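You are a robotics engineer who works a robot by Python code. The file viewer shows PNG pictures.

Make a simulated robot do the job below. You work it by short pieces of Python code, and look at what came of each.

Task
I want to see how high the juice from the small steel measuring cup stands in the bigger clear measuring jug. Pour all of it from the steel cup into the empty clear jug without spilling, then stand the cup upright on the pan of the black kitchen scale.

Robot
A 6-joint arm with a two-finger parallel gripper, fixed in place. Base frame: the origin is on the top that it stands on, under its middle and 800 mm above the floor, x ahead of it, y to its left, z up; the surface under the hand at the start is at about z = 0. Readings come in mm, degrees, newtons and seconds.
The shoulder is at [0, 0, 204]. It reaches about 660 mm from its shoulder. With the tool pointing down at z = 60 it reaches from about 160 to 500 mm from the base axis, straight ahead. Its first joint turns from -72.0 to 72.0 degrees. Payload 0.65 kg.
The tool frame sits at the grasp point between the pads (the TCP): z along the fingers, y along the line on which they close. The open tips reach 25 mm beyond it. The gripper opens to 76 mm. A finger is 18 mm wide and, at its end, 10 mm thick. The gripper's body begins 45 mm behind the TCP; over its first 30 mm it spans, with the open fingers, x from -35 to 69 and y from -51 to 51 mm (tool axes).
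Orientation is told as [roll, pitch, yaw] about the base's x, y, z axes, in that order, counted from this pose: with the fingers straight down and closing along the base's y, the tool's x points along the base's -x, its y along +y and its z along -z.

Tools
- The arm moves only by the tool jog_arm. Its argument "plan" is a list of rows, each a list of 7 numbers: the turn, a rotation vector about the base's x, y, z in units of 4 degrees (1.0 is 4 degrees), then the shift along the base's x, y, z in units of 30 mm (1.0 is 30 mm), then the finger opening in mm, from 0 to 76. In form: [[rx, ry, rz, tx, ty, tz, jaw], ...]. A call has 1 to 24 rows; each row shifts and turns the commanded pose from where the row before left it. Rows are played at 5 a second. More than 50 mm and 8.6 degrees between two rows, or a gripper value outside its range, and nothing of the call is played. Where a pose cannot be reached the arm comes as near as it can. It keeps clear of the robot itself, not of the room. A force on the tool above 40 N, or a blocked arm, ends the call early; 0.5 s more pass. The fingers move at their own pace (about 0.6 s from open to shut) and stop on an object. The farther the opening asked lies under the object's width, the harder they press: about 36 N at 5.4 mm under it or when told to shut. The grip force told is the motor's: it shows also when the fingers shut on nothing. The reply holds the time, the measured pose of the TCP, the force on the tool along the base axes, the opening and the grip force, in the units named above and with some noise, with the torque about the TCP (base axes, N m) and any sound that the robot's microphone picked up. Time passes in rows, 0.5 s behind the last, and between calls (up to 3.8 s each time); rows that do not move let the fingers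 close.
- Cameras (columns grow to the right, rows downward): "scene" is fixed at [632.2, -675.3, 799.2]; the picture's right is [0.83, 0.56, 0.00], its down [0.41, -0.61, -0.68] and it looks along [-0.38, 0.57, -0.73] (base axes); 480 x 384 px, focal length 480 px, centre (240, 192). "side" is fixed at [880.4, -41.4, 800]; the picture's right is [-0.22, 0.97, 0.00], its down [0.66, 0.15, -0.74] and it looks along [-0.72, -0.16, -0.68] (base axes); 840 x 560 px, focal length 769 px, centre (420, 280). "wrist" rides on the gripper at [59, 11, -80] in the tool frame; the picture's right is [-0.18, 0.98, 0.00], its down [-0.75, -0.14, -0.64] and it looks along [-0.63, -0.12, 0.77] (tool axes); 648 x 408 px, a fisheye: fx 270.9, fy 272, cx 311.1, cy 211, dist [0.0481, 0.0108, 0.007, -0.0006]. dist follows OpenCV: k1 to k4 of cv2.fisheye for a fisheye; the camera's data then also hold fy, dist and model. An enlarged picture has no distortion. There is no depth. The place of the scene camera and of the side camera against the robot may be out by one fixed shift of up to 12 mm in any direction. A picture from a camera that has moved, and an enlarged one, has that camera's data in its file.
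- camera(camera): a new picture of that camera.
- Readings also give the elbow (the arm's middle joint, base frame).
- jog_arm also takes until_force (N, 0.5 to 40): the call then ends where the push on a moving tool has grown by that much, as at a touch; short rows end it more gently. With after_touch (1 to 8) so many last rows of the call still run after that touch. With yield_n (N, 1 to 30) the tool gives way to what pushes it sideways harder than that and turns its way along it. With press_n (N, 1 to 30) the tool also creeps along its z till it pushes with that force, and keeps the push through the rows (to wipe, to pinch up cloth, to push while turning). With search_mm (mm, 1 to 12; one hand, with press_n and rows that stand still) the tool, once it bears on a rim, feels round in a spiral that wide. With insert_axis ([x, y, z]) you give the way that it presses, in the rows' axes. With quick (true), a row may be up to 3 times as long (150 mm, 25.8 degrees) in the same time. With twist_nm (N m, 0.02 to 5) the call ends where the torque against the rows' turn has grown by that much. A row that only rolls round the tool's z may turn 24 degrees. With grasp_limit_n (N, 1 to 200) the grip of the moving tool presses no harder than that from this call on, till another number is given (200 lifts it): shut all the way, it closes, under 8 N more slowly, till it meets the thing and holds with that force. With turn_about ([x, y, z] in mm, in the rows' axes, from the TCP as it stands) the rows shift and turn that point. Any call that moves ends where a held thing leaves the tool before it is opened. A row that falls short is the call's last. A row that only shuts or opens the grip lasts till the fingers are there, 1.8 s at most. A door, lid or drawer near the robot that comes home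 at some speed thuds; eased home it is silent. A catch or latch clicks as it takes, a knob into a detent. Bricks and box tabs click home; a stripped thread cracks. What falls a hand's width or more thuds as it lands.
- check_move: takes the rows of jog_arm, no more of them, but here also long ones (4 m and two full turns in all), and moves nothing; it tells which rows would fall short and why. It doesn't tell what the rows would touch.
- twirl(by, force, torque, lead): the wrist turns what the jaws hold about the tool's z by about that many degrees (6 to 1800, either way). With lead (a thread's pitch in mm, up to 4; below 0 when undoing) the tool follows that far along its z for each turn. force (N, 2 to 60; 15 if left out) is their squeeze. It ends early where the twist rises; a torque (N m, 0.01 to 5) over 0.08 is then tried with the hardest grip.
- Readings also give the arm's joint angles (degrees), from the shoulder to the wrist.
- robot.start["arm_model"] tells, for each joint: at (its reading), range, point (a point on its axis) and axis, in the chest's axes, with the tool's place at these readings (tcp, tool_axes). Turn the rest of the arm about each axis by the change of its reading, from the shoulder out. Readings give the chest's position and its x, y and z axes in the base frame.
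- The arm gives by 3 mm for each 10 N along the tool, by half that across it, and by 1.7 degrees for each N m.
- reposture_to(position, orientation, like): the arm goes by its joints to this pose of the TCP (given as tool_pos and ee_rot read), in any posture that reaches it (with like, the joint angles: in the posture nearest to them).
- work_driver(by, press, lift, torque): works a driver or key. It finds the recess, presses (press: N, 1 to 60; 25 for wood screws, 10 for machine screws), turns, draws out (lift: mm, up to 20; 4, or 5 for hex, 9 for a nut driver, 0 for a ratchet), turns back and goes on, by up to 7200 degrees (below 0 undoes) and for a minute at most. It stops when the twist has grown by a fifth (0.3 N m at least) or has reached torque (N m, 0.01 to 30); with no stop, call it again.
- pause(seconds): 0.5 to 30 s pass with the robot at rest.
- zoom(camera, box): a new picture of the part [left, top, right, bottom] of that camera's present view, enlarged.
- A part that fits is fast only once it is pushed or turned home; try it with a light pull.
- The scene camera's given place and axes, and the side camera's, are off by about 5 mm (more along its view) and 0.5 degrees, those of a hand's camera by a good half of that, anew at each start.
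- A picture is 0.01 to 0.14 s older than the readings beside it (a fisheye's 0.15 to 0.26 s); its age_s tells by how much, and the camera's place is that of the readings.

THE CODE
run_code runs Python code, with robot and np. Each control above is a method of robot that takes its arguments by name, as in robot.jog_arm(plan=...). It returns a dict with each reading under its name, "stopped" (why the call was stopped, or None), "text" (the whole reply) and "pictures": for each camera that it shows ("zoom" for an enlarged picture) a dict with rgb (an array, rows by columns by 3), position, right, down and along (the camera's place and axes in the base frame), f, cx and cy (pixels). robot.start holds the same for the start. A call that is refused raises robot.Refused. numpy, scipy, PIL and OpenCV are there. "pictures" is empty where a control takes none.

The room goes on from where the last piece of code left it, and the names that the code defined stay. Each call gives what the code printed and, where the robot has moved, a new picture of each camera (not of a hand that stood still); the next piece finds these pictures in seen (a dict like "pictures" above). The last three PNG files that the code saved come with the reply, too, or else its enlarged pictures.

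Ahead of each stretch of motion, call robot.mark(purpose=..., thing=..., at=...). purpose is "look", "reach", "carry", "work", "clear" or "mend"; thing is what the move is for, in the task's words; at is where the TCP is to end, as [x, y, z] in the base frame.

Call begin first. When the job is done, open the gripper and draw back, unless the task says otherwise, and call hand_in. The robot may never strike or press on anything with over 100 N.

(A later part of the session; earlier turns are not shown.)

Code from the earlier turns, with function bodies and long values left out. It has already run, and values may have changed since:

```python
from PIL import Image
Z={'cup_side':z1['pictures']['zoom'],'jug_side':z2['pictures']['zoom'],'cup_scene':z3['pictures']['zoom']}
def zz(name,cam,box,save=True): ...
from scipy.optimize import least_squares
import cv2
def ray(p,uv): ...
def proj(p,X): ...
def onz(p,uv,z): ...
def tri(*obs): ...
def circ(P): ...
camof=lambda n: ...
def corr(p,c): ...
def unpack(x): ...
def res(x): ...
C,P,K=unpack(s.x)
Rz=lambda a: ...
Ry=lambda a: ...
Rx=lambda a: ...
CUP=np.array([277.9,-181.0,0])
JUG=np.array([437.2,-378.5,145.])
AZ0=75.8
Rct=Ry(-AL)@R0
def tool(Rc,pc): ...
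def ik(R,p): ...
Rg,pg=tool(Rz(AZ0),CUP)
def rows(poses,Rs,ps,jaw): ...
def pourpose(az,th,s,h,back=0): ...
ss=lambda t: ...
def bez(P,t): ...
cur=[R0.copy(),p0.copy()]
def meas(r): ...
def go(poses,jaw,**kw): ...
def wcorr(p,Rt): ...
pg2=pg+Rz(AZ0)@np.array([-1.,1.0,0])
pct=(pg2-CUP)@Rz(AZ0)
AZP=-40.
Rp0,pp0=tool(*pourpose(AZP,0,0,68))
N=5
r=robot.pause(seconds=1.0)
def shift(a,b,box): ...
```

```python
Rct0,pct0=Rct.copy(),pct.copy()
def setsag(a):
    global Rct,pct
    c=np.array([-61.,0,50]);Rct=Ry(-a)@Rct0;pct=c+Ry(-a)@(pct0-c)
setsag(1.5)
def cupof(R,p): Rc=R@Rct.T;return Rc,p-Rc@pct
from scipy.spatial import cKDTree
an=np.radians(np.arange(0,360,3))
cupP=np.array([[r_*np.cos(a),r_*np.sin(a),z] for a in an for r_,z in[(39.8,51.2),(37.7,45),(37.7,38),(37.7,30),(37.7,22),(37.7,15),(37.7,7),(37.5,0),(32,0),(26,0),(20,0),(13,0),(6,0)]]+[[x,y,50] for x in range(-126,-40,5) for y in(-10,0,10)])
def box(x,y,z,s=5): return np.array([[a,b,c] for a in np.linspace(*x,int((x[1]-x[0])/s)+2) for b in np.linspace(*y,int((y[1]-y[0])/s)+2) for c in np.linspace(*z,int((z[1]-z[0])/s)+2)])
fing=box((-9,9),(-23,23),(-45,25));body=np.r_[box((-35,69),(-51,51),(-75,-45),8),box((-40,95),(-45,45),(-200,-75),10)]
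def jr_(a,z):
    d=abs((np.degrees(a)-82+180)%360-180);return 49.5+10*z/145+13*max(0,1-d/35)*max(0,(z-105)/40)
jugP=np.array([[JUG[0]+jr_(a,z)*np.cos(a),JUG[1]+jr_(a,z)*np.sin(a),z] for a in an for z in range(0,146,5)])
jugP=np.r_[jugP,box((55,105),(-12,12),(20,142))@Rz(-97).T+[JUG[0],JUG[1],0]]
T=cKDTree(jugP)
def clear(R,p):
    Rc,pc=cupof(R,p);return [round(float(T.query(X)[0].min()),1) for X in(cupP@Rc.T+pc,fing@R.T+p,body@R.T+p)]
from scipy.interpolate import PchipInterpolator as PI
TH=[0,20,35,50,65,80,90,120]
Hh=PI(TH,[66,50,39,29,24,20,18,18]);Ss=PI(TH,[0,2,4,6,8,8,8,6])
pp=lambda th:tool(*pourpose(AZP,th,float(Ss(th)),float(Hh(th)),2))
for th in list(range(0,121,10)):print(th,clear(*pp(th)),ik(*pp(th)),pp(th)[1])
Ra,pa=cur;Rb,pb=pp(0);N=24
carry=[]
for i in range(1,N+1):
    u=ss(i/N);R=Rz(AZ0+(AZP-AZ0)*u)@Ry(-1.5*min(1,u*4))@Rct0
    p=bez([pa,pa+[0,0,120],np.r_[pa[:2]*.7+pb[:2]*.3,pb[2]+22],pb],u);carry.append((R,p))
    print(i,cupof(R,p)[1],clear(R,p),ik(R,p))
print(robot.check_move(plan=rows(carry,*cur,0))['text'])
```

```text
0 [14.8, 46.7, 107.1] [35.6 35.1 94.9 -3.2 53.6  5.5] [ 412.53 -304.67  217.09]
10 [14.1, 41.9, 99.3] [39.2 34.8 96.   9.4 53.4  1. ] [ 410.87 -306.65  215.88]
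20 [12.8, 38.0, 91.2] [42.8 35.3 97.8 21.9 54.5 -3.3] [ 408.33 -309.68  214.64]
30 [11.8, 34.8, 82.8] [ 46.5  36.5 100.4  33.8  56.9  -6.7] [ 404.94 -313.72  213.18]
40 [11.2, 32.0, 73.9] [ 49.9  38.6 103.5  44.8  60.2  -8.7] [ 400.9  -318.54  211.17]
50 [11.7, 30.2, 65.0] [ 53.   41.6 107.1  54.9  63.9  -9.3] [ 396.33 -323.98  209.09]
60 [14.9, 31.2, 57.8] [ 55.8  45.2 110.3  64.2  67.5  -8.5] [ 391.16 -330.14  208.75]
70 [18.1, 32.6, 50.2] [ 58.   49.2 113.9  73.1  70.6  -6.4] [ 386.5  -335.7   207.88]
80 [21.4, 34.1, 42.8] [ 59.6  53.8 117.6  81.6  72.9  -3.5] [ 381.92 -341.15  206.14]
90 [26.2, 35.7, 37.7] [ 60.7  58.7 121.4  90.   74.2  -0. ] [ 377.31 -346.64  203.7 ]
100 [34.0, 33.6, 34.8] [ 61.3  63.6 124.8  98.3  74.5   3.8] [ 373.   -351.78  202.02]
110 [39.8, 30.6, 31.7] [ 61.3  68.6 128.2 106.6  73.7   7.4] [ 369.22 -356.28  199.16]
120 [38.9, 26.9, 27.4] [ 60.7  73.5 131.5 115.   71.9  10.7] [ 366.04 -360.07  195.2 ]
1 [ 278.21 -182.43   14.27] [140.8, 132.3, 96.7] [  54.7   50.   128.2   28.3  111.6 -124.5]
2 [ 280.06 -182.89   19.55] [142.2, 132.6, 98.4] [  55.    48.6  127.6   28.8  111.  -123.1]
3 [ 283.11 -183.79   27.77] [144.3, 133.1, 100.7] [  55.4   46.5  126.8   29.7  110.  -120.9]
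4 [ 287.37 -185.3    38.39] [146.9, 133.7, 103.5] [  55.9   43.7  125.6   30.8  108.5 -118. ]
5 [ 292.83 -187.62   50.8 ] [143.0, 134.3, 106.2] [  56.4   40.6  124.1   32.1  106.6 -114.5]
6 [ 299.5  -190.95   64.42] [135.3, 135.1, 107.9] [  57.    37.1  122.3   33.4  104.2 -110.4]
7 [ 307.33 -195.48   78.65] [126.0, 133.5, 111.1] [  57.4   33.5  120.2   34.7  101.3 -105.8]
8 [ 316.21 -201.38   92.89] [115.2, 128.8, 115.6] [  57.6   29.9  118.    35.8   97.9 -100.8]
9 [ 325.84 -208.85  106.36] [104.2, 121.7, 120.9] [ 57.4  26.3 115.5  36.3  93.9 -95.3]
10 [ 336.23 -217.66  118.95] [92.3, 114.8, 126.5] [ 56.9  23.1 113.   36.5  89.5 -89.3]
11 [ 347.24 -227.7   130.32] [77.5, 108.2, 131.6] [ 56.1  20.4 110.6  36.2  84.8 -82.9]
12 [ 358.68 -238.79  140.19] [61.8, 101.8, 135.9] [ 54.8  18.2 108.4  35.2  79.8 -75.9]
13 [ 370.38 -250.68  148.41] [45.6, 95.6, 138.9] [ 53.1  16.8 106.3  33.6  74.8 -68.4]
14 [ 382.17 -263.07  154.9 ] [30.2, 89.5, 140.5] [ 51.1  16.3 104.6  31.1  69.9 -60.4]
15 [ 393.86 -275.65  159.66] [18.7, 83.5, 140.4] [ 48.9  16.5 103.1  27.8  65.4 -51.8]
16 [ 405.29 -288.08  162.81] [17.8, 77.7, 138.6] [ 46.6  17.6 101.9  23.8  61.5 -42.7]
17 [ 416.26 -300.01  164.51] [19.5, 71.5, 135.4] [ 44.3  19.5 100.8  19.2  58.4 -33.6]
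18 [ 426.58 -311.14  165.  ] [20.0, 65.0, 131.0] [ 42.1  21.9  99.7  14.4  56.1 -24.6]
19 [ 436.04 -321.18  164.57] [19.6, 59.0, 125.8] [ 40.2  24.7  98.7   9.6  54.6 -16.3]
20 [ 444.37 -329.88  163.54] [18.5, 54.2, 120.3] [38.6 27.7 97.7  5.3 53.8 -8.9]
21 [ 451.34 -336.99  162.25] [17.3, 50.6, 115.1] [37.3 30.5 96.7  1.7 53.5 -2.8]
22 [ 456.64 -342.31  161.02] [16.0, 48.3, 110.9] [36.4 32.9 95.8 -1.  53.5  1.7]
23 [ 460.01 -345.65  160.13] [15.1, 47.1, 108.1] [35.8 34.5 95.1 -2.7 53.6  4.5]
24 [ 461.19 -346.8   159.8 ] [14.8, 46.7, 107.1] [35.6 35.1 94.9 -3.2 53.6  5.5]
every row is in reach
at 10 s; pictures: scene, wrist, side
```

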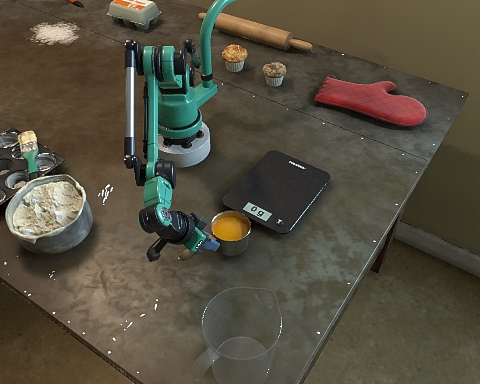

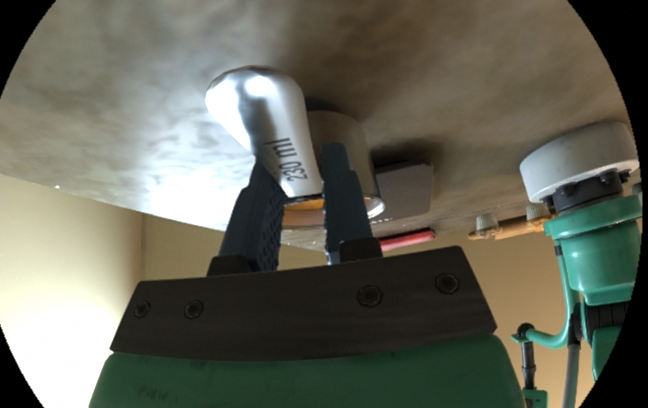

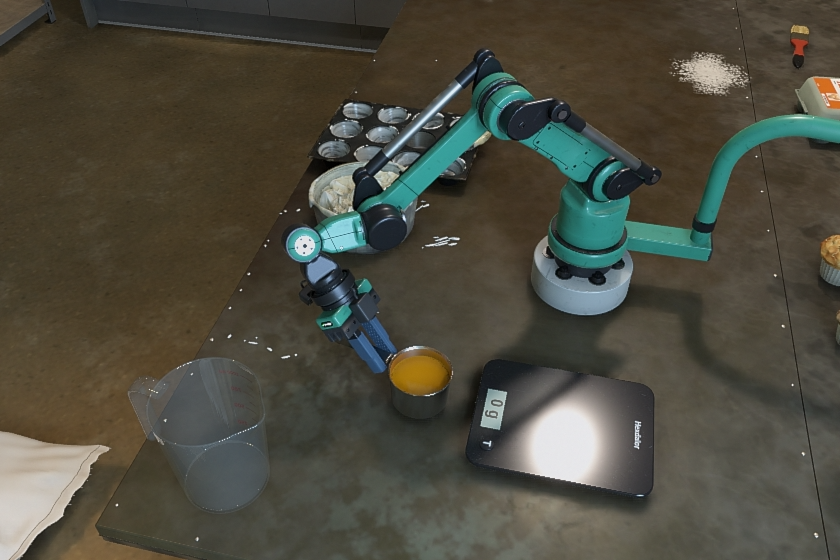

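```python
carry=[]
for i in range(1,N+1):
    u=ss(i/N);R=Rz(AZ0+(AZP-AZ0)*u)@Ry(-1.5*min(1,u*4))@Rct0
    p=bez([pa,pa+[0,0,130],np.r_[pa[:2]*.7+pb[:2]*.3,pb[2]+34],pb],u);carry.append((R,p))
robot.mark(purpose='carry',thing='small steel measuring cup',at=[float(v) for v in pb])
r=go(carry,0)
zz('f_side','side',[105,270,345,520])
zz('f_scene','scene',[170,230,330,384])
zz('f_wrist','wrist',[195,90,435,300])
print(shift('e_wrist','f_wrist',(455,325,500,395)),shift('e_wrist','f_wrist',(190,180,280,245)))
```

```text
time_s: 15.5
tool_pos: [412.8, -304.5, 217.0]
ee_rot: [0.1, -36.4, -40.3]
force: [-0.9, -0.7, -2.4]
wrist_torque: [0.05, 0.07, 0.05]
grip_width: 17.4
finger_force: 36.4
joint angles: [35.5, 34.8, 0.0, 95.0, -3.2, 53.6, 5.7]
elbow: [92.0, -67.2, 367.1]
joints allow a turn about the tool's z of: [160.0, -170.0]
chest position: [-1.0, -0.5, 203.8]
chest axes: [[1.0, 0.0, 0.0], [0.0, 1.0, 0.0], [0.0, 0.0, 1.0]]
err [ 0.27  0.17 -0.09] [ 0.13  0.02 -0.24] model [35.6 35.1 94.9 -3.2 53.6  5.5]
f_side {'position': array([880.4, -41.4, 800. ]), 'right': array([-0.22,  0.97,  0.  ]), 'down': array([ 0.66,  0.15, -0.74]), 'along': array([-0.72, -0.16, -0.68]), 'f': 1723.2, 'cx': 856.8, 'cy': 22.4, 'age_s': 0.088} (560, 840, 3)
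f_scene {'position': array([ 632.2, -675.3,  799.2]), 'right': array([0.83, 0.56, 0.  ]), 'down': array([ 0.41, -0.61, -0.68]), 'along': array([-0.38,  0.57, -0.73]), 'f': 1198.1, 'cx': 215.1, 'cy': -94.8, 'age_s': 0.101} (384, 480, 3)
f_wrist {'position': array([ 345.9, -233.5,  245.9]), 'right': array([0.75, 0.66, 0.11]), 'down': array([ 0.08, -0.25,  0.96]), 'along': array([ 0.66, -0.71, -0.24]), 'f': 649.6, 'cx': 312.1, 'cy': 370.4, 'age_s': 0.211} (648, 648, 3)
(-7, -9.6, 0.39) (-25, -10.68, 0.85)
at 17 s; pictures: scene, wrist, side, f_side.png, f_scene.png, f_wrist.png
```

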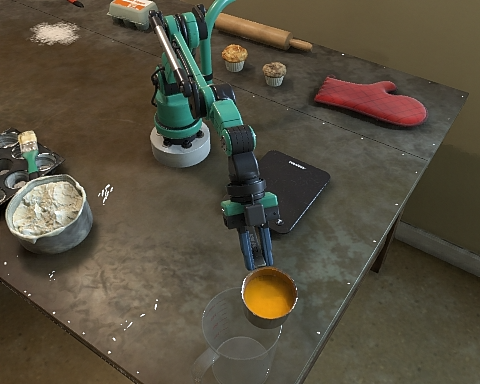

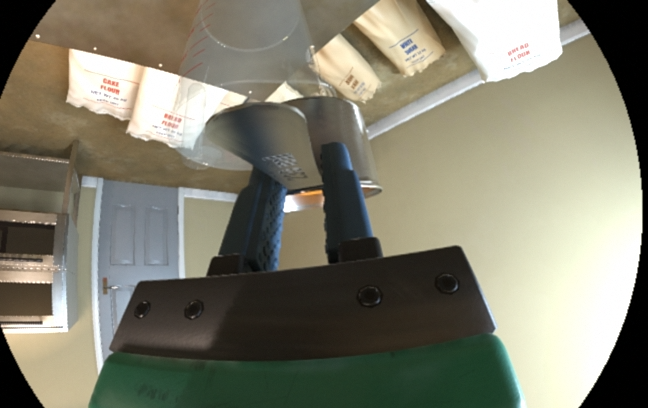

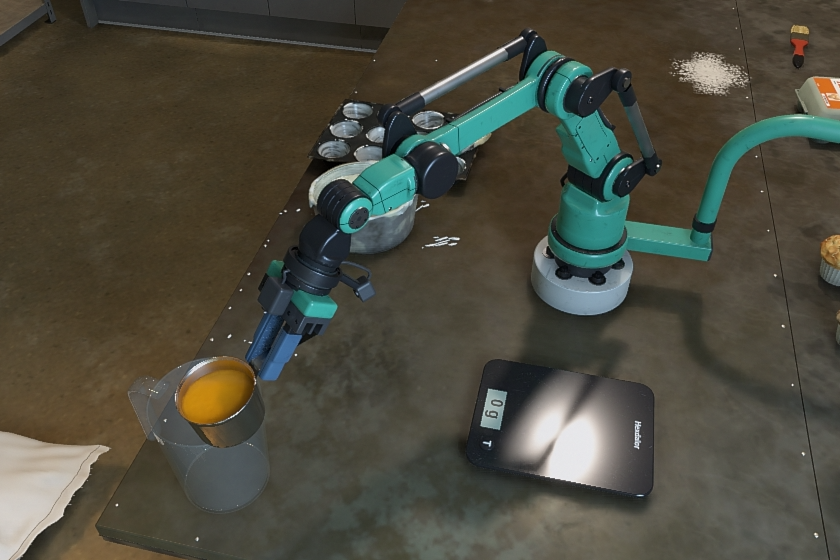

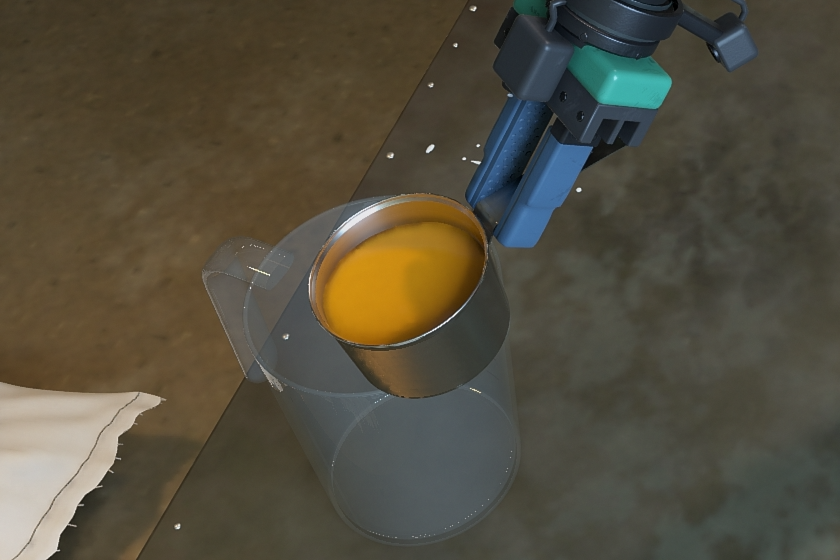

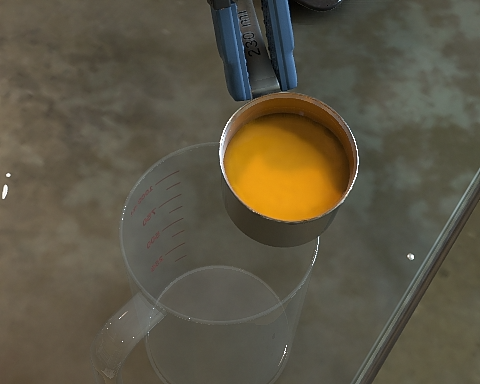

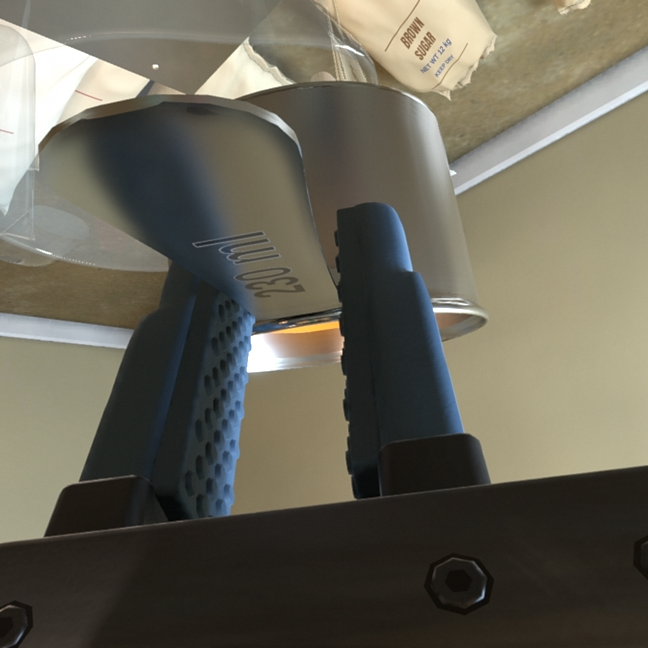

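```python
def rimfit(obs,Rt,pt,init=9):
    def pose(x):
        c=np.array([-61.,0,50]);Rc0=Rt@Rct0.T;pc0=pt-Rc0@pct0
        Rc=Rc0@Ry(x[0])@Rx(x[4]);return Rc,pc0+Rc0@(c+x[1:4])-Rc@c
    aa=np.radians(np.arange(0,360,.25))
    def rs(x):
        Rc,pc=pose(x);o=[]
        for n,(rad,z),L in obs:
            q=wcorr(Z[n],Rt) if camof(n)=='wrist' else corr(Z[n],C[camof(n)])
            U=proj(q,np.c_[rad*np.cos(aa),rad*np.sin(aa),z+0*aa]@Rc.T+pc)
            for uv in L:
                o.append(cv2.pointPolygonTest(U.astype(np.float32),(float(uv[0]),float(uv[1])),True))
        return np.r_[o,x[1:4]/5]
    s=least_squares(rs,[init,.5,.5,.5,.5],diff_step=2e-2);return s.x,np.abs(s.fun).max(),pose(s.x)
obs=[('f_side',(39.75,51.15),[(308,288),(320,252),(355,216),(415,193),(460,201),(485,228),(488,255),(470,298),(430,333),(380,349),(335,337),(314,312)]),
('f_scene',(39.75,51.15),[(219,150),(228,120),(255,98),(290,91),(330,106),(353,135),(359,162),(348,198),(320,220),(290,225),(250,211),(226,182)])]
x,e,(Rc,pc)=rimfit(obs,*cur);print(x,e,pc,np.degrees(np.arccos(Rc[2,2])),T.query(cupP@Rc.T+pc)[0].min())
# handle marks in the wrist pictures, on the grip's middle plane (tool frame of the grasp)
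def mid(n,uv,Rt):
    w=wcorr(Z[n],Rt);o,d=ray(w,uv);tcp=Z[n]['position']-Rt@np.array([59,11,-80]);o=(o-tcp)@Rt;d=d@Rt
    return o,d
for n,Rt,L in(('c_wrist',Rg,[(225,195),(283,292),(494,362),(300,424),(330,128)]),('e_wrist',Rg,[(226,201),(283,291),(494,353),(300,414),(330,121)]),('f_wrist',cur[0],[(228,238),(280,291),(487,318),(300,366),(330,82)])):
    print(n,[round(float(np.degrees(np.arctan2(*(Rct0@mid(n,uv,Rt)[1])[[2,0]]))),2) for uv in L])
cam=pct0+Rct0@np.array([59,11,-80]);print(cam)
for a in(0,1.5,8,9,10,11):
    c=np.array([-63.,0,50]);X=(np.array([[-97.7,0,50.4],[-67,0,50.7],[0,39.7,51.1],[39.7,0,51.1],[-36,8,0]])-c)@Ry(a).T+c-cam
    print(a,np.degrees(np.arctan2(X[:,2],X[:,0])))
Image.fromarray(np.hstack([cv2.resize(q['wrist']['rgb'][70:240,190:400],None,fx=3,fy=3,interpolation=cv2.INTER_CUBIC) for q in ([r['pictures']] if r['pictures'] else [])+[seen]])).save('cmp.png')
```

```text
[12.24 -0.68  2.24  0.79 -0.15] 1.8449771735105776 [ 454.05 -338.06  150.08] 10.737663625521359 0.29659164659052834
c_wrist [-31.61, -22.58, -13.78, -10.76, -35.35]
e_wrist [-31.28, -22.84, -14.72, -11.82, -36.06]
f_wrist [-28.15, -22.86, -17.72, -16.02, -38.91]
[-158.38   12.     89.06]
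0 [-32.5  -22.77 -13.48 -10.85 -36.05]
1.5 [-31.88 -22.71 -14.04 -11.6  -36.55]
8 [-28.99 -22.45 -16.49 -14.84 -38.72]
9 [-28.52 -22.41 -16.87 -15.34 -39.05]
10 [-28.05 -22.37 -17.24 -15.84 -39.38]
11 [-27.57 -22.33 -17.62 -16.34 -39.71]
at 17 s; pictures: cmp.png
```

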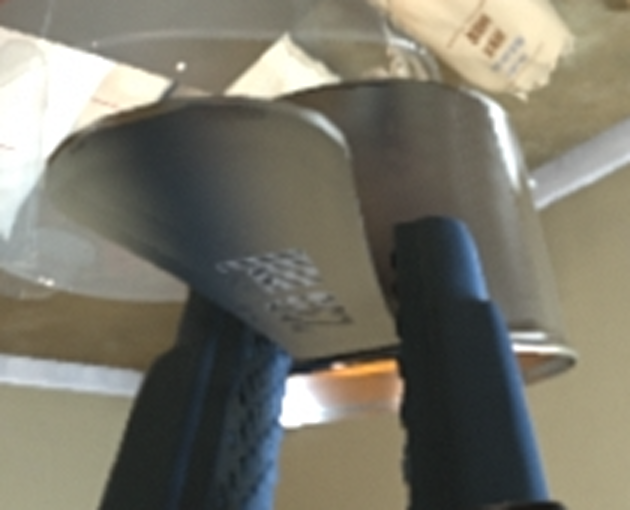

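```python
def undist(fp,zp):
    H,W=zp['rgb'].shape[:2];u,v=np.meshgrid(np.arange(W),np.arange(H));a=(u-zp['cx'])/zp['f'];b=(v-zp['cy'])/zp['f']
    rr=np.hypot(a,b)+1e-9;t=np.arctan(rr);k=fp['dist'];td=t*(1+k[0]*t**2+k[1]*t**4+k[2]*t**6+k[3]*t**8)
    return cv2.remap(fp['rgb'],(fp['cx']+fp['f']*a*td/rr).astype('f4'),(fp['cy']+fp['fy']*b*td/rr).astype('f4'),cv2.INTER_CUBIC)
Z['f2_wrist']=dict(Z['f_wrist'],rgb=undist(seen['wrist'],Z['f_wrist']))
for b in((445,285,500,345),(380,70,450,130),(100,80,300,130),(420,545,500,620),(330,190,420,280)):print(shift('f_wrist','f2_wrist',b))
Image.fromarray(np.hstack([Z['f_wrist']['rgb'],Z['f2_wrist']['rgb']])).save('cmp.png')
```

```text
(-2, -0.86, 0.87)
(-2, -1.99, 0.92)
(-1, -0.84, 0.98)
(-1, -0.85, 0.75)
(-1, -0.96, 0.95)
at 17 s; pictures: cmp.png
```

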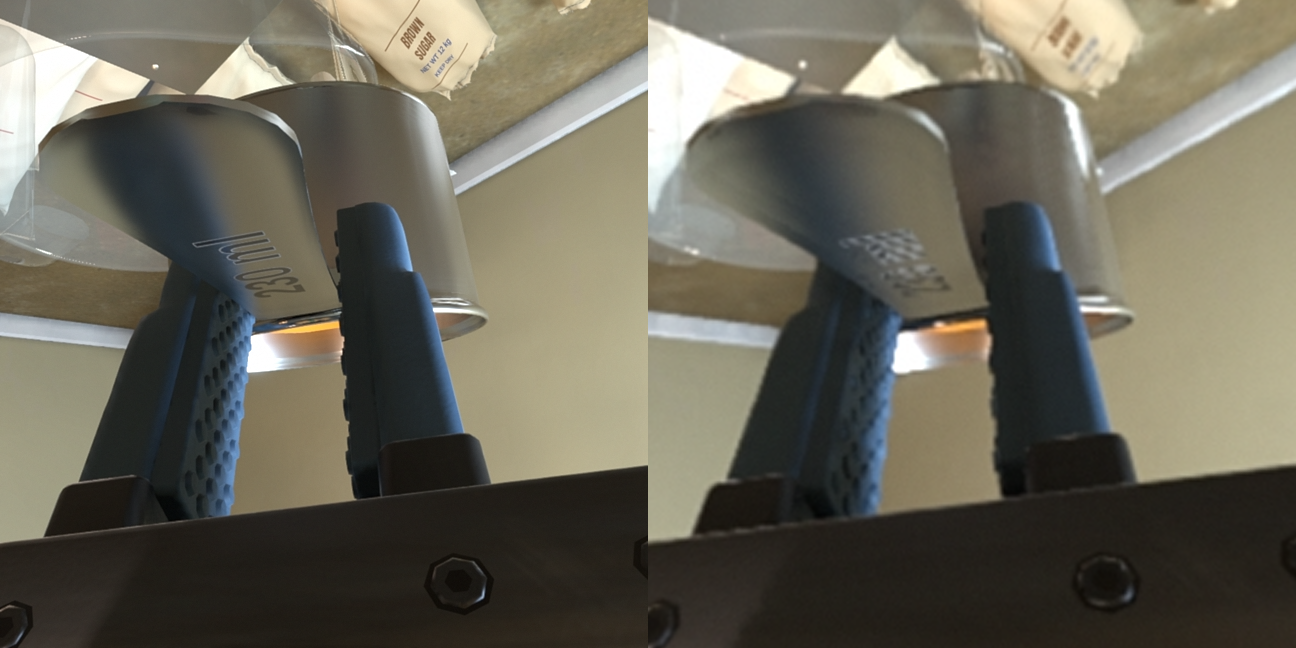

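```python
r=robot.pause(seconds=1.0);print(r['text'])
zz('g_side','side',[105,335,305,525])
zz('g_scene','scene',[175,274,312,384],False)
zz('g2_scene','scene',[220,250,320,335])
zz('g_wrist','wrist',[195,90,435,300],False)
zz('g2_wrist','wrist',[250,70,400,170])
for b in((445,285,500,345),(380,70,450,130),(100,80,300,130)):print(shift('f_wrist','g_wrist',b))
print('jug',shift('jug_side','g_side',(185,115,290,200)),shift('jug_side','g_side',(400,480,590,532)),shift('jug_scene','g_scene',(85,110,130,220)))
```

```text
time_s: 17.9
tool_pos: [412.6, -304.5, 217.0]
ee_rot: [0.1, -36.6, -40.1]
force: [0.0, -0.2, -0.7]
mean force: [-0.05, -0.39, -1.37]
wrist_torque: [0.03, 0.04, 0.02]
grip_width: 17.4
finger_force: 36.2
joint angles: [35.6, 34.8, 0.0, 95.1, -3.2, 53.6, 5.6]
elbow: [92.0, -67.2, 367.1]
chest position: [-1.0, -0.5, 203.8]
chest axes: [[1.0, 0.0, 0.0], [0.0, 1.0, 0.0], [0.0, 0.0, 1.0]]
g_side {'position': array([880.4, -41.4, 800. ]), 'right': array([-0.22,  0.97,  0.  ]), 'down': array([ 0.66,  0.15, -0.74]), 'along': array([-0.72, -0.16, -0.68]), 'f': 2267.4, 'cx': 1053.7, 'cy': -162.1, 'age_s': 0.11} (560, 840, 3)
g_scene {'position': array([ 632.2, -675.3,  799.2]), 'right': array([0.83, 0.56, 0.  ]), 'down': array([ 0.41, -0.61, -0.68]), 'along': array([-0.38,  0.57, -0.73]), 'f': 1677.3, 'cx': 227.8, 'cy': -286.3, 'age_s': 0.096} (384, 480, 3)
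g2_scene {'position': array([ 632.2, -675.3,  799.2]), 'right': array([0.83, 0.56, 0.  ]), 'down': array([ 0.41, -0.61, -0.68]), 'along': array([-0.38,  0.57, -0.73]), 'f': 2170.6, 'cx': 104.5, 'cy': -262.0, 'age_s': 0.096} (384, 480, 3)
g_wrist {'position': array([ 345.9, -233.5,  245.9]), 'right': array([0.75, 0.66, 0.11]), 'down': array([ 0.08, -0.25,  0.96]), 'along': array([ 0.66, -0.71, -0.24]), 'f': 649.6, 'cx': 312.1, 'cy': 370.4, 'age_s': 0.207} (648, 648, 3)
g2_wrist {'position': array([ 345.9, -233.5,  245.9]), 'right': array([0.75, 0.66, 0.11]), 'down': array([ 0.08, -0.25,  0.96]), 'along': array([ 0.66, -0.71, -0.24]), 'f': 1053.3, 'cx': 261.0, 'cy': 709.5, 'age_s': 0.207} (648, 648, 3)
(0, -0.02, 0.99)
(0, -0.02, 1.0)
(0, 0.05, 1.0)
jug (0, -0.0, 0.98) (0, 0.0, 0.99) (0, -0.19, 0.59)
at 18 s; pictures: scene, wrist, side, g_side.png, g2_scene.png, g2_wrist.png
```

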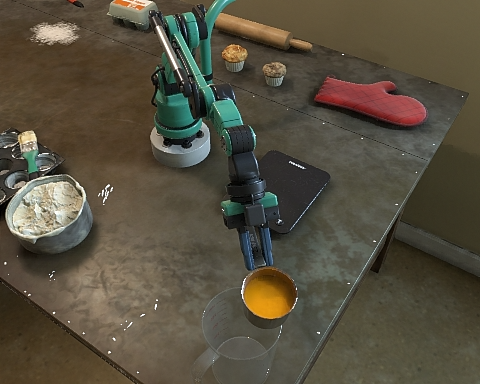

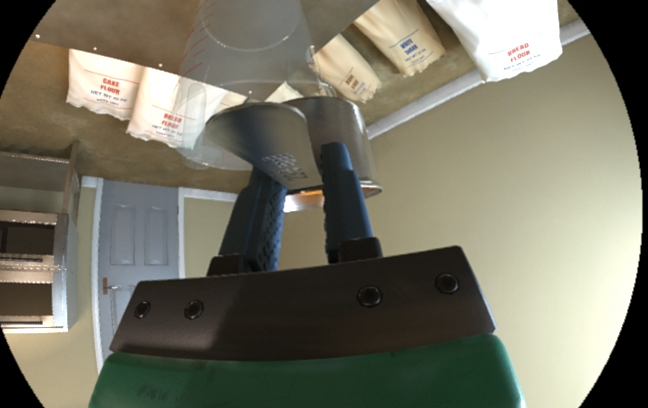

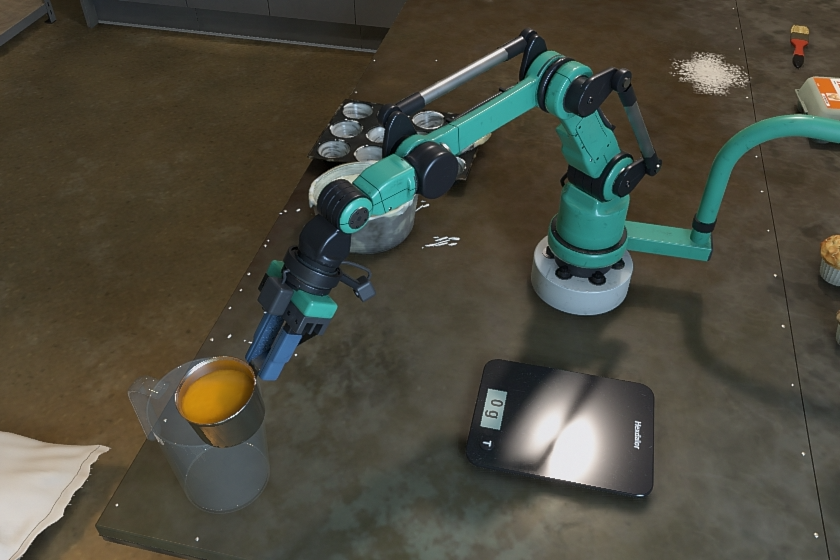

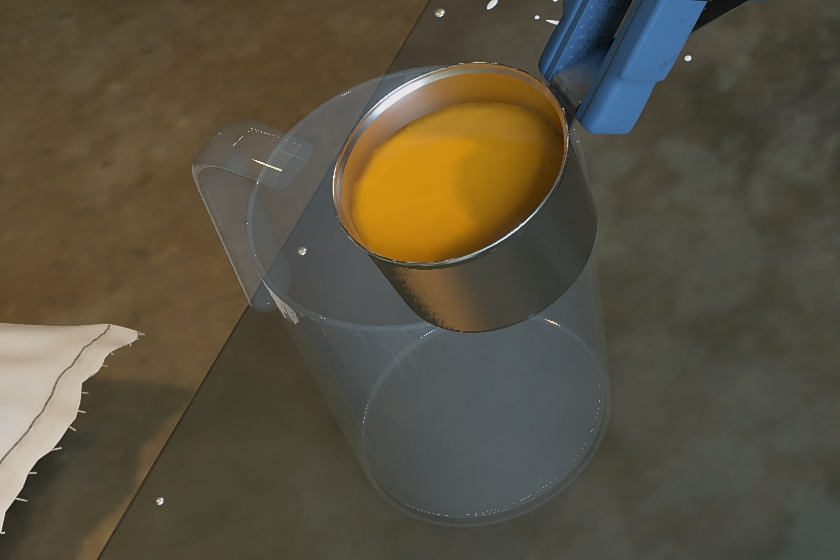

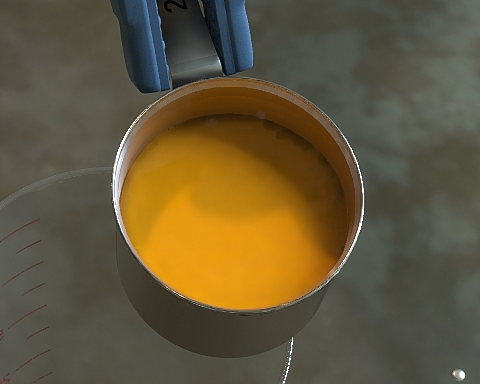

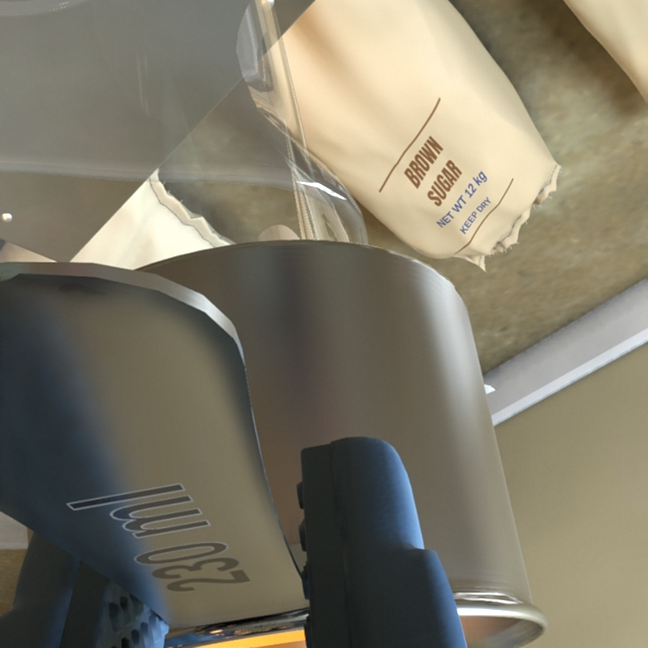

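```python
aa=np.radians(np.arange(0,360,.5))
def dcurve(U,uv):
    uv=np.array(uv,float);i=np.argmin(((U-uv)**2).sum(1));t=U[(i+1)%len(U)]-U[i-1];t/=np.linalg.norm(t);d=uv-U[i];return t[0]*d[1]-t[1]*d[0]
ring=lambda r_,z:np.c_[r_*np.cos(aa),r_*np.sin(aa),z+0*aa]
# wrist camera in the frame of the cup as it was gripped
w0=wcorr(Z['c_wrist'],Rg);W0=dict(w0,position=(w0['position']-CUP)@Rz(AZ0),**{k:w0[k]@Rz(AZ0) for k in('right','down','along')})
def wres(W,o,Rc=np.eye(3),pc=np.zeros(3)):
    out=[dcurve(proj(W,ring(39.9,51.)@Rc.T+pc),uv) for uv in o['rim']]+[dcurve(proj(W,ring(36.3,1.3)@Rc.T+pc),uv) for uv in o['bot']]
    if 'l' in o: out+=list(proj(W,np.array([[-97.7,0,50.4]])@Rc.T+pc)[0]-o['l'])
    return np.array(out)
oc={'rim':[(495,363),(480,343),(475,386),(455,396),(340,420),(300,425),(250,424),(445,333)],'bot':[(310,128),(340,127),(380,132),(415,145)],'l':(225,195)}
s=least_squares(lambda x:np.r_[wres(corr(W0,x),oc),x[:3]/2,x[3:]/.5],np.zeros(6));W1=corr(W0,s.x);print(s.x,np.abs(s.fun).max())
PV=np.array([-68.,0,50.5])
def gp(x): Rc=Rz(x[4])@Ry(x[0])@Rx(x[5]);return Rc,PV+x[1:4]-Rc@PV
def wfit(o):
    s=least_squares(lambda x:np.r_[wres(W1,o,*gp(x)),x[1:4]/1.,x[4:]/1],np.r_[10.,np.zeros(5)]);print('grip',s.x,np.abs(s.fun).max());return s.x
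of={'rim':[(488,318),(475,304),(470,332),(445,341),(340,363),(300,369),(252,373),(435,298)],'bot':[(260,91),(300,83),(340,81),(380,85),(415,96)],'l':(226,238)}
xg=wfit(of)
def setgrip(x):
    global Rct,pct
    Rc,pc=gp(x);Rct=Rc.T@Rct0;pct=Rc.T@(pct0-pc)
setgrip(xg);Rc,pc=cupof(*cur);print(pc,(pc-JUG)@Rz(AZP),np.degrees(np.arccos(Rc[2,2])),clear(*cur))
ims=[]
for n in('g_side','g2_scene'):
    q=corr(Z[n],C[camof(n)]);im=Z[n]['rgb'].copy()
    J=ring(36.7,0);J[:,2]=37-(J[:,:2]@Rc[2,:2])/Rc[2,2]
    for X,col in((ring(39.75,51.15),(0,255,0)),(J,(0,0,255)),(ring(36.3,1.3),(255,0,0))):
        for u in proj(q,X@Rc.T+pc)[::10]:cv2.circle(im,tuple(int(round(v)) for v in u),1,col,-1)
    Image.fromarray(im).save('o_'+n+'.png')
```

```text
[-0.08 -0.61  0.12  1.15 -0.26 -0.28] 4.835964280339086
grip [ 9.53 -0.5   0.01  0.14  0.71 -1.2 ] 6.924406322157453
[ 454.68 -341.76  150.76] [-10.22  39.38   5.76] 8.116774515524636 [0.7, 46.7, 107.1]
at 18 s; pictures: o_g_side.png, o_g2_scene.png
```

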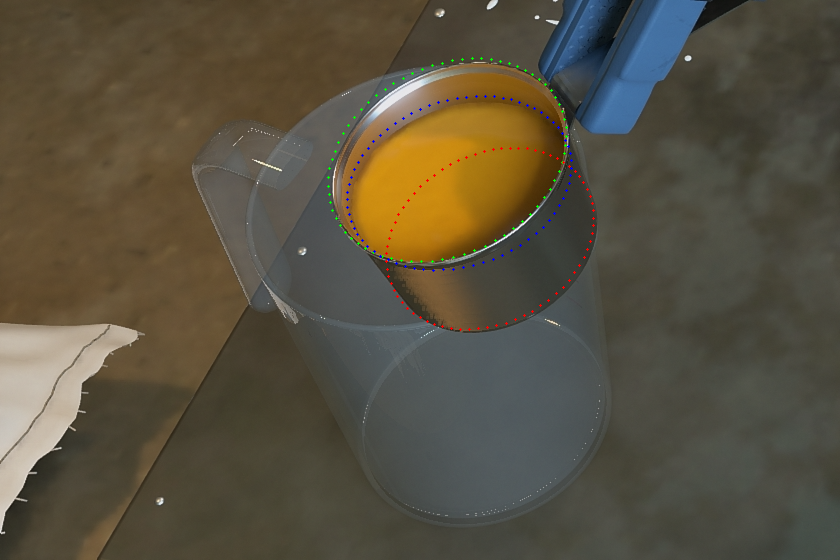

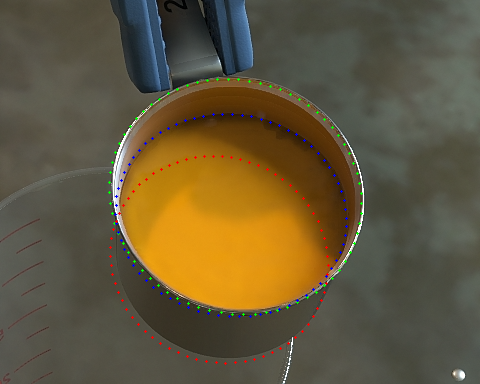

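```python
setgrip(np.array([10.3,-.5,1,0.2,0.3,0]))
Rc,pc=cupof(*cur);piv=pc+Rc@PV;Ra,pa=cur;N=7
path=[]
for i in range(1,N+1):
    M=Rz(AZP)@Ry(-10*ss(i/N))@Rz(-AZP);path.append((M@Ra,piv+M@(pa-piv)))
print(clear(*path[-1]),ik(*path[-1]))
robot.mark(purpose='mend',thing='small steel measuring cup',at=[float(v) for v in path[-1][1]])
r=go(path+[path[-1]]*3,0)
zz('h_wrist','wrist',[195,90,435,300])
zz('h_side','side',[105,335,305,525])
for b in((445,285,500,345),(380,70,450,130),(100,80,300,130)):print(shift('g_wrist','h_wrist',b))
```

```text
[15.6, 49.0, 100.9] [ 35.3  29.  103.6  -4.9  43.7   6.7]
time_s: 20.0
tool_pos: [410.6, -304.0, 217.1]
ee_rot: [0.3, -46.5, -40.2]
force: [-0.8, -0.5, -2.1]
mean force: [-0.36, -0.28, -1.73]
wrist_torque: [0.06, 0.08, -0.01]
grip_width: 17.4
finger_force: 36.3
joint angles: [35.4, 28.8, 0.0, 103.7, -4.8, 43.7, 6.7]
elbow: [80.7, -57.0, 380.3]
joints allow a turn about the tool's z of: [160.0, -180.0]
chest position: [-1.0, -0.5, 203.8]
chest axes: [[1.0, 0.0, 0.0], [0.0, 1.0, 0.0], [0.0, 0.0, 1.0]]
err [-0.98 -0.13 -0.61] [ 0.16 -0.13  0.02] model [ 35.3  29.  103.6  -4.9  43.7   6.7]
h_wrist {'position': array([ 343.1, -232.3,  230.8]), 'right': array([0.73, 0.67, 0.14]), 'down': array([-0.05, -0.14,  0.99]), 'along': array([ 0.68, -0.73, -0.07]), 'f': 649.6, 'cx': 312.1, 'cy': 370.4, 'age_s': 0.221} (648, 648, 3)
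h_side {'position': array([880.4, -41.4, 800. ]), 'right': array([-0.22,  0.97,  0.  ]), 'down': array([ 0.66,  0.15, -0.74]), 'along': array([-0.72, -0.16, -0.68]), 'f': 2267.4, 'cx': 1053.7, 'cy': -162.1, 'age_s': 0.091} (560, 840, 3)
(25, 15.44, 0.23)
(13, 10.21, 0.77)
(16, 0.88, 0.42)
at 20 s; pictures: scene, wrist, side, h_wrist.png, h_side.png
```

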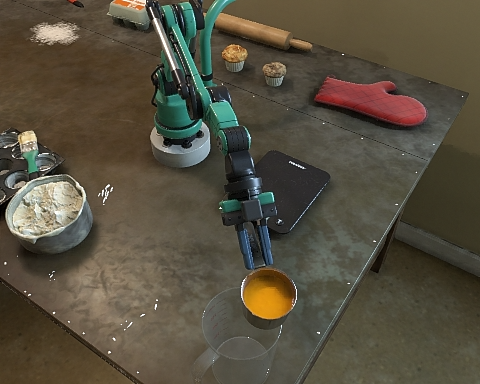

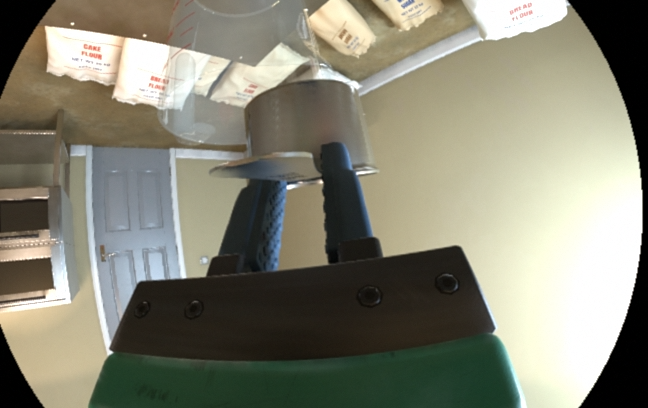

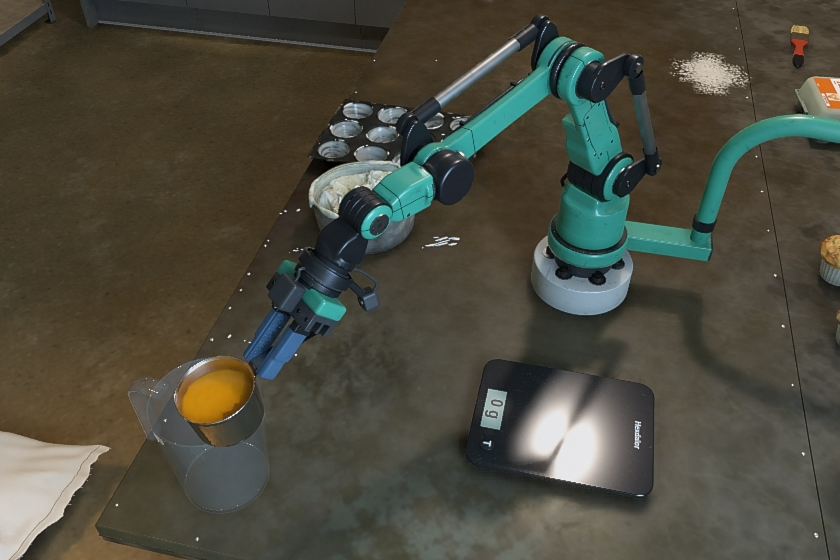

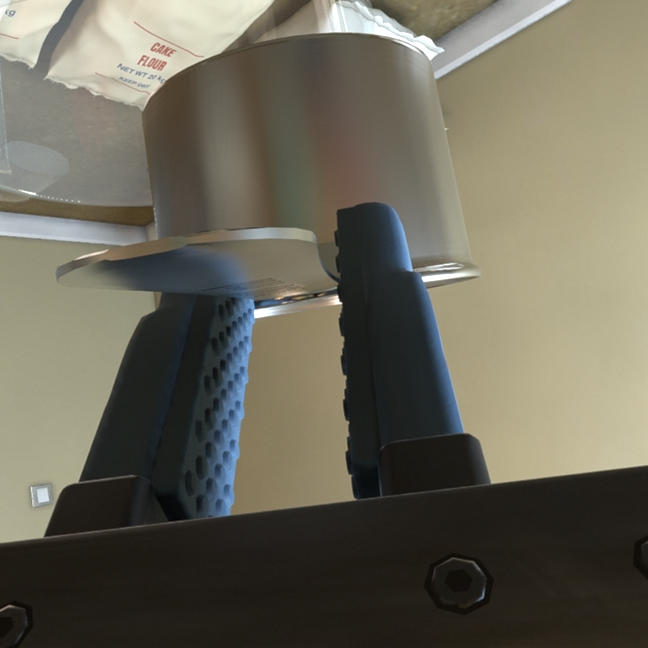

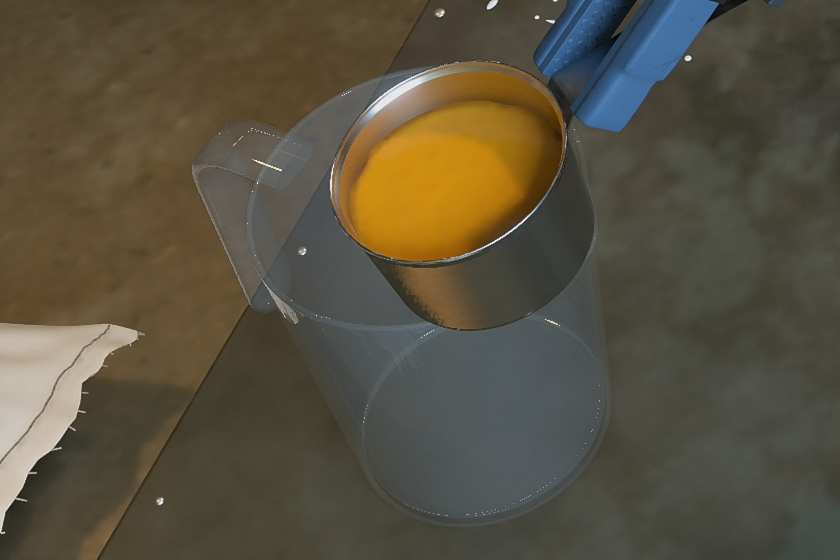

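```python
oh={'rim':[(481,274),(468,264),(465,281),(435,287),(335,303),(300,311),(258,317)],'bot':[(160,86),(200,62),(250,44),(300,35),(350,32),(400,41),(425,56)]}
xg=wfit(oh)
obs=[('h_side',(39.75,51.15),[(330,184),(345,137),(390,91),(440,66),(475,61),(530,73),(560,103),(567,135),(545,193),(495,240),(425,266),(370,253),(340,222)])]
x,e,(Rc,pc)=rimfit(obs,*cur,init=20);print(x,e,pc,np.degrees(np.arccos(Rc[2,2])))
print('jug',shift('jug_side','h_side',(185,115,290,200)),shift('jug_side','h_side',(400,480,590,532)))
SAG=19.6
def sg(a):setgrip(np.array([a,-.5,1,0.2,0.3,0]))
sg(SAG);Rc,pc=cupof(*cur);print('pitch',np.degrees(np.arccos(Rc[2,2])),clear(*cur))
X=cupP@Rc.T+pc;d,i=T.query(X);CP=jugP[i[np.argmin(d)]];toj=lambda X:(X-JUG)@Rz(AZP);print('contact',toj(CP))
def lipof(R,p):
    Rc,pc=cupof(R,p);X=ring(39.7,51.1)@Rc.T+pc;B=ring(37,0)@Rc.T+pc
    return toj(X[np.argmin(X[:,2])]),toj(B[np.argmin(B[:,2])]),round(float(np.degrees(np.arccos(Rc[2,2]))),1)
gx,gy=np.meshgrid(np.linspace(-36.7,36.7,101),np.linspace(-36.7,36.7,101));mk=gx**2+gy**2<36.7**2
def vol(t): return 0 if t>=89 else min(152,float((np.clip(50-(38.5-gx)*np.tan(np.radians(t)),0,50)*mk).sum()*.734**2/1000))
Ra,pa=cur[0].copy(),cur[1].copy()
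def rollc(th):
    M=Rz(AZP)@Rx(th)@Rz(-AZP);return M@Ra,CP+M@(pa-CP)
for th in(0,5,10,15,20,25,30,35,40,50):
    q=rollc(th);L=lipof(*q);print(th,clear(*q),L,round(vol(L[2])),ik(*q))
```

```text
grip [18.46 -4.81 -0.36  2.96  0.61 -3.24] 6.876851024177761
[21.22 -0.26  2.26 -0.1   0.26] 2.4761142122308937 [ 455.44 -338.74  151.38] 9.72643922339464
jug (0, -0.0, 0.98) (0, -0.0, 0.99)
pitch 8.100372777172518 [1.3, 49.0, 100.9]
contact [23.25 54.77  0.  ]
0 [1.3, 49.0, 100.9] (array([36.19, 41.58, 50.72]), array([26.32, 41.45,  0.51]), 8.1) 152 [ 35.3  29.  103.6  -4.9  43.7   6.7]
5 [1.3, 45.6, 97.6] (array([30.51, 16.1 , 48.38]), array([21.02, 21.78, -1.58]), 9.5) 152 [ 37.7  28.9 104.2   2.6  43.3   3.3]
10 [1.3, 41.9, 93.8] (array([21.52,  1.59, 44.3 ]), array([12.64, 12.32, -4.94]), 12.8) 152 [ 40.1  29.1 105.1  10.1  43.5  -0.1]
15 [1.3, 37.9, 89.9] (array([15.22, -6.34, 39.29]), array([ 6.77,  8.93, -8.81]), 16.9) 152 [ 42.4  29.5 106.3  17.4  44.2  -3.3]
20 [1.3, 33.6, 85.9] (array([ 11.16, -11.49,  33.72]), array([  2.99,   8.05, -12.86]), 21.4) 147 [ 44.6  30.3 107.7  24.3  45.2  -6.1]
25 [1.3, 29.0, 81.8] (array([  8.25, -15.27,  27.77]), array([  0.28,   8.33, -16.93]), 26.1) 131 [ 46.7  31.4 109.3  30.9  46.7  -8.4]
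30 [1.3, 24.2, 77.6] (array([  6.26, -18.04,  21.53]), array([ -1.57,   9.41, -20.94]), 30.9) 114 [ 48.7  32.8 111.2  37.1  48.3 -10.1]
35 [1.3, 19.2, 73.4] (array([  4.59, -20.08,  15.08]), array([ -3.13,  10.99, -24.83]), 35.7) 94 [ 50.6  34.5 113.2  42.8  50.2 -11.3]
40 [1.3, 14.2, 69.3] (array([  3.58, -21.35,   8.49]), array([ -4.08,  13.1 , -28.57]), 40.6) 76 [ 52.3  36.4 115.4  48.1  52.1 -11.9]
50 [1.3, 4.6, 61.9] (array([  1.54, -22.08,  -4.9 ]), array([ -5.97,  18.3 , -35.41]), 50.4) 47 [ 55.3  41.1 120.1  57.7  55.9 -11.8]
at 20 s; pictures: none, as the robot has not moved
```

```python
THk=[0,31,36,42,50,60,75,90,105,120]
want={50:(-15,17),60:(-12,18),75:(-10,17),90:(-10,16),105:(-9,16),120:(-8,17)}
off=[]
for th in THk:
    if th in want:
        L=lipof(*rollc(th))[0];off.append([0,want[th][0]-L[1],want[th][1]-L[2]])
    else: off.append({0:[0,0,0],31:[0,0,0],36:[0,0,2.5],42:[0,2,10]}[th])
OFF=PI(THk,np.array(off))
def pour(th):
    R,p=rollc(th);return R,p+Rz(AZP)@OFF(th)
for th in(30,36,42,50,60,70,80,90,100,110,120):
    q=pour(th);sg(SAG+12);L2=lipof(*q);c2=clear(*q)[0];sg(SAG);L=lipof(*q);print(th,clear(*q),L,round(vol(L[2])),ik(*q),'| slip',L2[0],c2)
prof=PI([0,1,8,22,24],[0,.8,17.5,40,42])
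path=[pour(float(prof(i))) for i in range(1,25)]
robot.mark(purpose='work',thing='juice from the steel cup into the clear jug',at=[float(v) for v in pour(118)[1]])
r=go(path,0)
zz('i_wrist','wrist',[195,90,435,300])
zz('i_side','side',[105,335,305,525])
zz('i_scene','scene',[175,274,312,384])
print('jug',shift('jug_side','i_side',(185,115,250,200)),shift('jug_side','i_side',(400,480,590,532)))
```

```text
30 [1.3, 24.2, 77.6] (array([  6.26, -18.04,  21.53]), array([ -1.57,   9.41, -20.94]), 30.9) 114 [ 48.7  32.8 111.2  37.1  48.3 -10.1] | slip [12.65 -4.5   6.9 ] 0.4
36 [2.3, 20.7, 74.0] (array([  4.25, -20.42,  16.27]), array([ -3.45,  11.35, -23.09]), 36.7) 90 [ 50.9  34.5 113.   43.8  50.6 -11.5] | slip [ 9.49 -7.03  3.05] 0.4
42 [5.3, 21.9, 72.3] (array([  2.9 , -19.75,  15.82]), array([ -4.71,  15.98, -20.01]), 42.5) 70 [ 52.7  35.9 114.   49.9  52.6 -11.8] | slip [ 6.8  -6.31  4.01] 0.7
50 [7.8, 25.3, 68.9] (array([  1.54, -15.  ,  17.  ]), array([ -5.97,  25.39, -13.51]), 50.4) 47 [ 54.3  37.6 115.5  57.3  55.1 -11.2] | slip [ 4.02 -1.2   7.09] 0.9
60 [12.3, 28.8, 65.0] (array([  0.18, -12.  ,  18.  ]), array([-7.25, 33.09, -5.03]), 60.2) 27 [ 56.4  40.5 117.9  66.1  58.2  -9.6] | slip [ 0.86  2.14 10.52] 1.8
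70 [16.5, 30.6, 60.3] (array([ -1.19, -10.58,  17.45]), array([-8.52, 37.83,  2.6 ]), 70.1) 13 [ 58.3  44.3 121.   74.4  60.9  -7.1] | slip [-1.71  3.82 12.46] 4.3
80 [20.6, 31.7, 55.8] (array([-2.22, -9.71, 16.61]), array([-9.48, 40.56, 10.39]), 80.0) 3 [ 59.8  48.6 124.5  82.3  63.1  -3.8] | slip [-4.3   4.5  14.12] 11.8
90 [26.5, 32.4, 52.8] (array([ -3.25, -10.  ,  16.  ]), array([-10.44,  40.6 ,  18.61]), 89.9) 0 [ 61.   53.3 128.   90.   64.5   0. ] | slip [-6.57  3.75 15.97] 21.1
100 [33.8, 29.3, 50.5] (array([-3.94, -9.36, 15.92]), array([-11.08,  40.02,  27.28]), 99.8) 0 [ 61.5  58.1 131.6  97.6  64.7   4. ] | slip [-8.52  3.57 18.23] 31.3
110 [35.5, 25.8, 47.0] (array([-4.96, -8.56, 16.15]), array([-12.04,  38.11,  35.91]), 109.7) 0 [ 61.5  62.9 135.1 105.2  64.    8. ] | slip [-11.12   2.94  20.59] 38.2
120 [34.6, 22.7, 42.3] (array([-6.33, -8.  , 17.  ]), array([-13.31,  34.54,  44.57]), 119.6) 0 [ 60.9  67.6 138.4 112.9  62.3  11.6] | slip [-13.69   1.74  23.31] 38.3
time_s: 25.4
tool_pos: [383.0, -336.5, 199.2]
ee_rot: [52.6, -32.4, -75.2]
force: [0.2, 0.5, -0.7]
wrist_torque: [0.05, 0.09, -0.02]
grip_width: 17.4
finger_force: 35.9
joint angles: [52.7, 35.9, 0.0, 114.1, 49.9, 52.8, -11.8]
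elbow: [71.9, -92.6, 366.6]
joints allow a turn about the tool's z of: [180.0, -160.0]
chest position: [-1.0, -0.5, 203.8]
chest axes: [[1.0, 0.0, 0.0], [0.0, 1.0, 0.0], [0.0, 0.0, 1.0]]
err [-0.92  0.34 -0.42] [ 0.21  0.06 -0.01] model [ 52.7  35.9 114.   49.9  52.6 -11.8]
i_wrist {'position': array([ 309.4, -272.8,  216.1]), 'right': array([0.51, 0.41, 0.76]), 'down': array([-0.45, -0.62,  0.64]), 'along': array([ 0.73, -0.67, -0.13]), 'f': 649.6, 'cx': 312.1, 'cy': 370.4, 'age_s': 0.226} (648, 648, 3)
i_side {'position': array([880.4, -41.4, 800. ]), 'right': array([-0.22,  0.97,  0.  ]), 'down': array([ 0.66,  0.15, -0.74]), 'along': array([-0.72, -0.16, -0.68]), 'f': 2267.4, 'cx': 1053.7, 'cy': -162.1, 'age_s': 0.079} (560, 840, 3)
i_scene {'position': array([ 632.2, -675.3,  799.2]), 'right': array([0.83, 0.56, 0.  ]), 'down': array([ 0.41, -0.61, -0.68]), 'along': array([-0.38,  0.57, -0.73]), 'f': 1677.3, 'cx': 227.8, 'cy': -286.3, 'age_s': 0.065} (384, 480, 3)
jug (16, -7.42, 0.65) (6, 4.62, 0.78)
at 28 s; pictures: scene, wrist, side, i_wrist.png, i_side.png, i_scene.png
```

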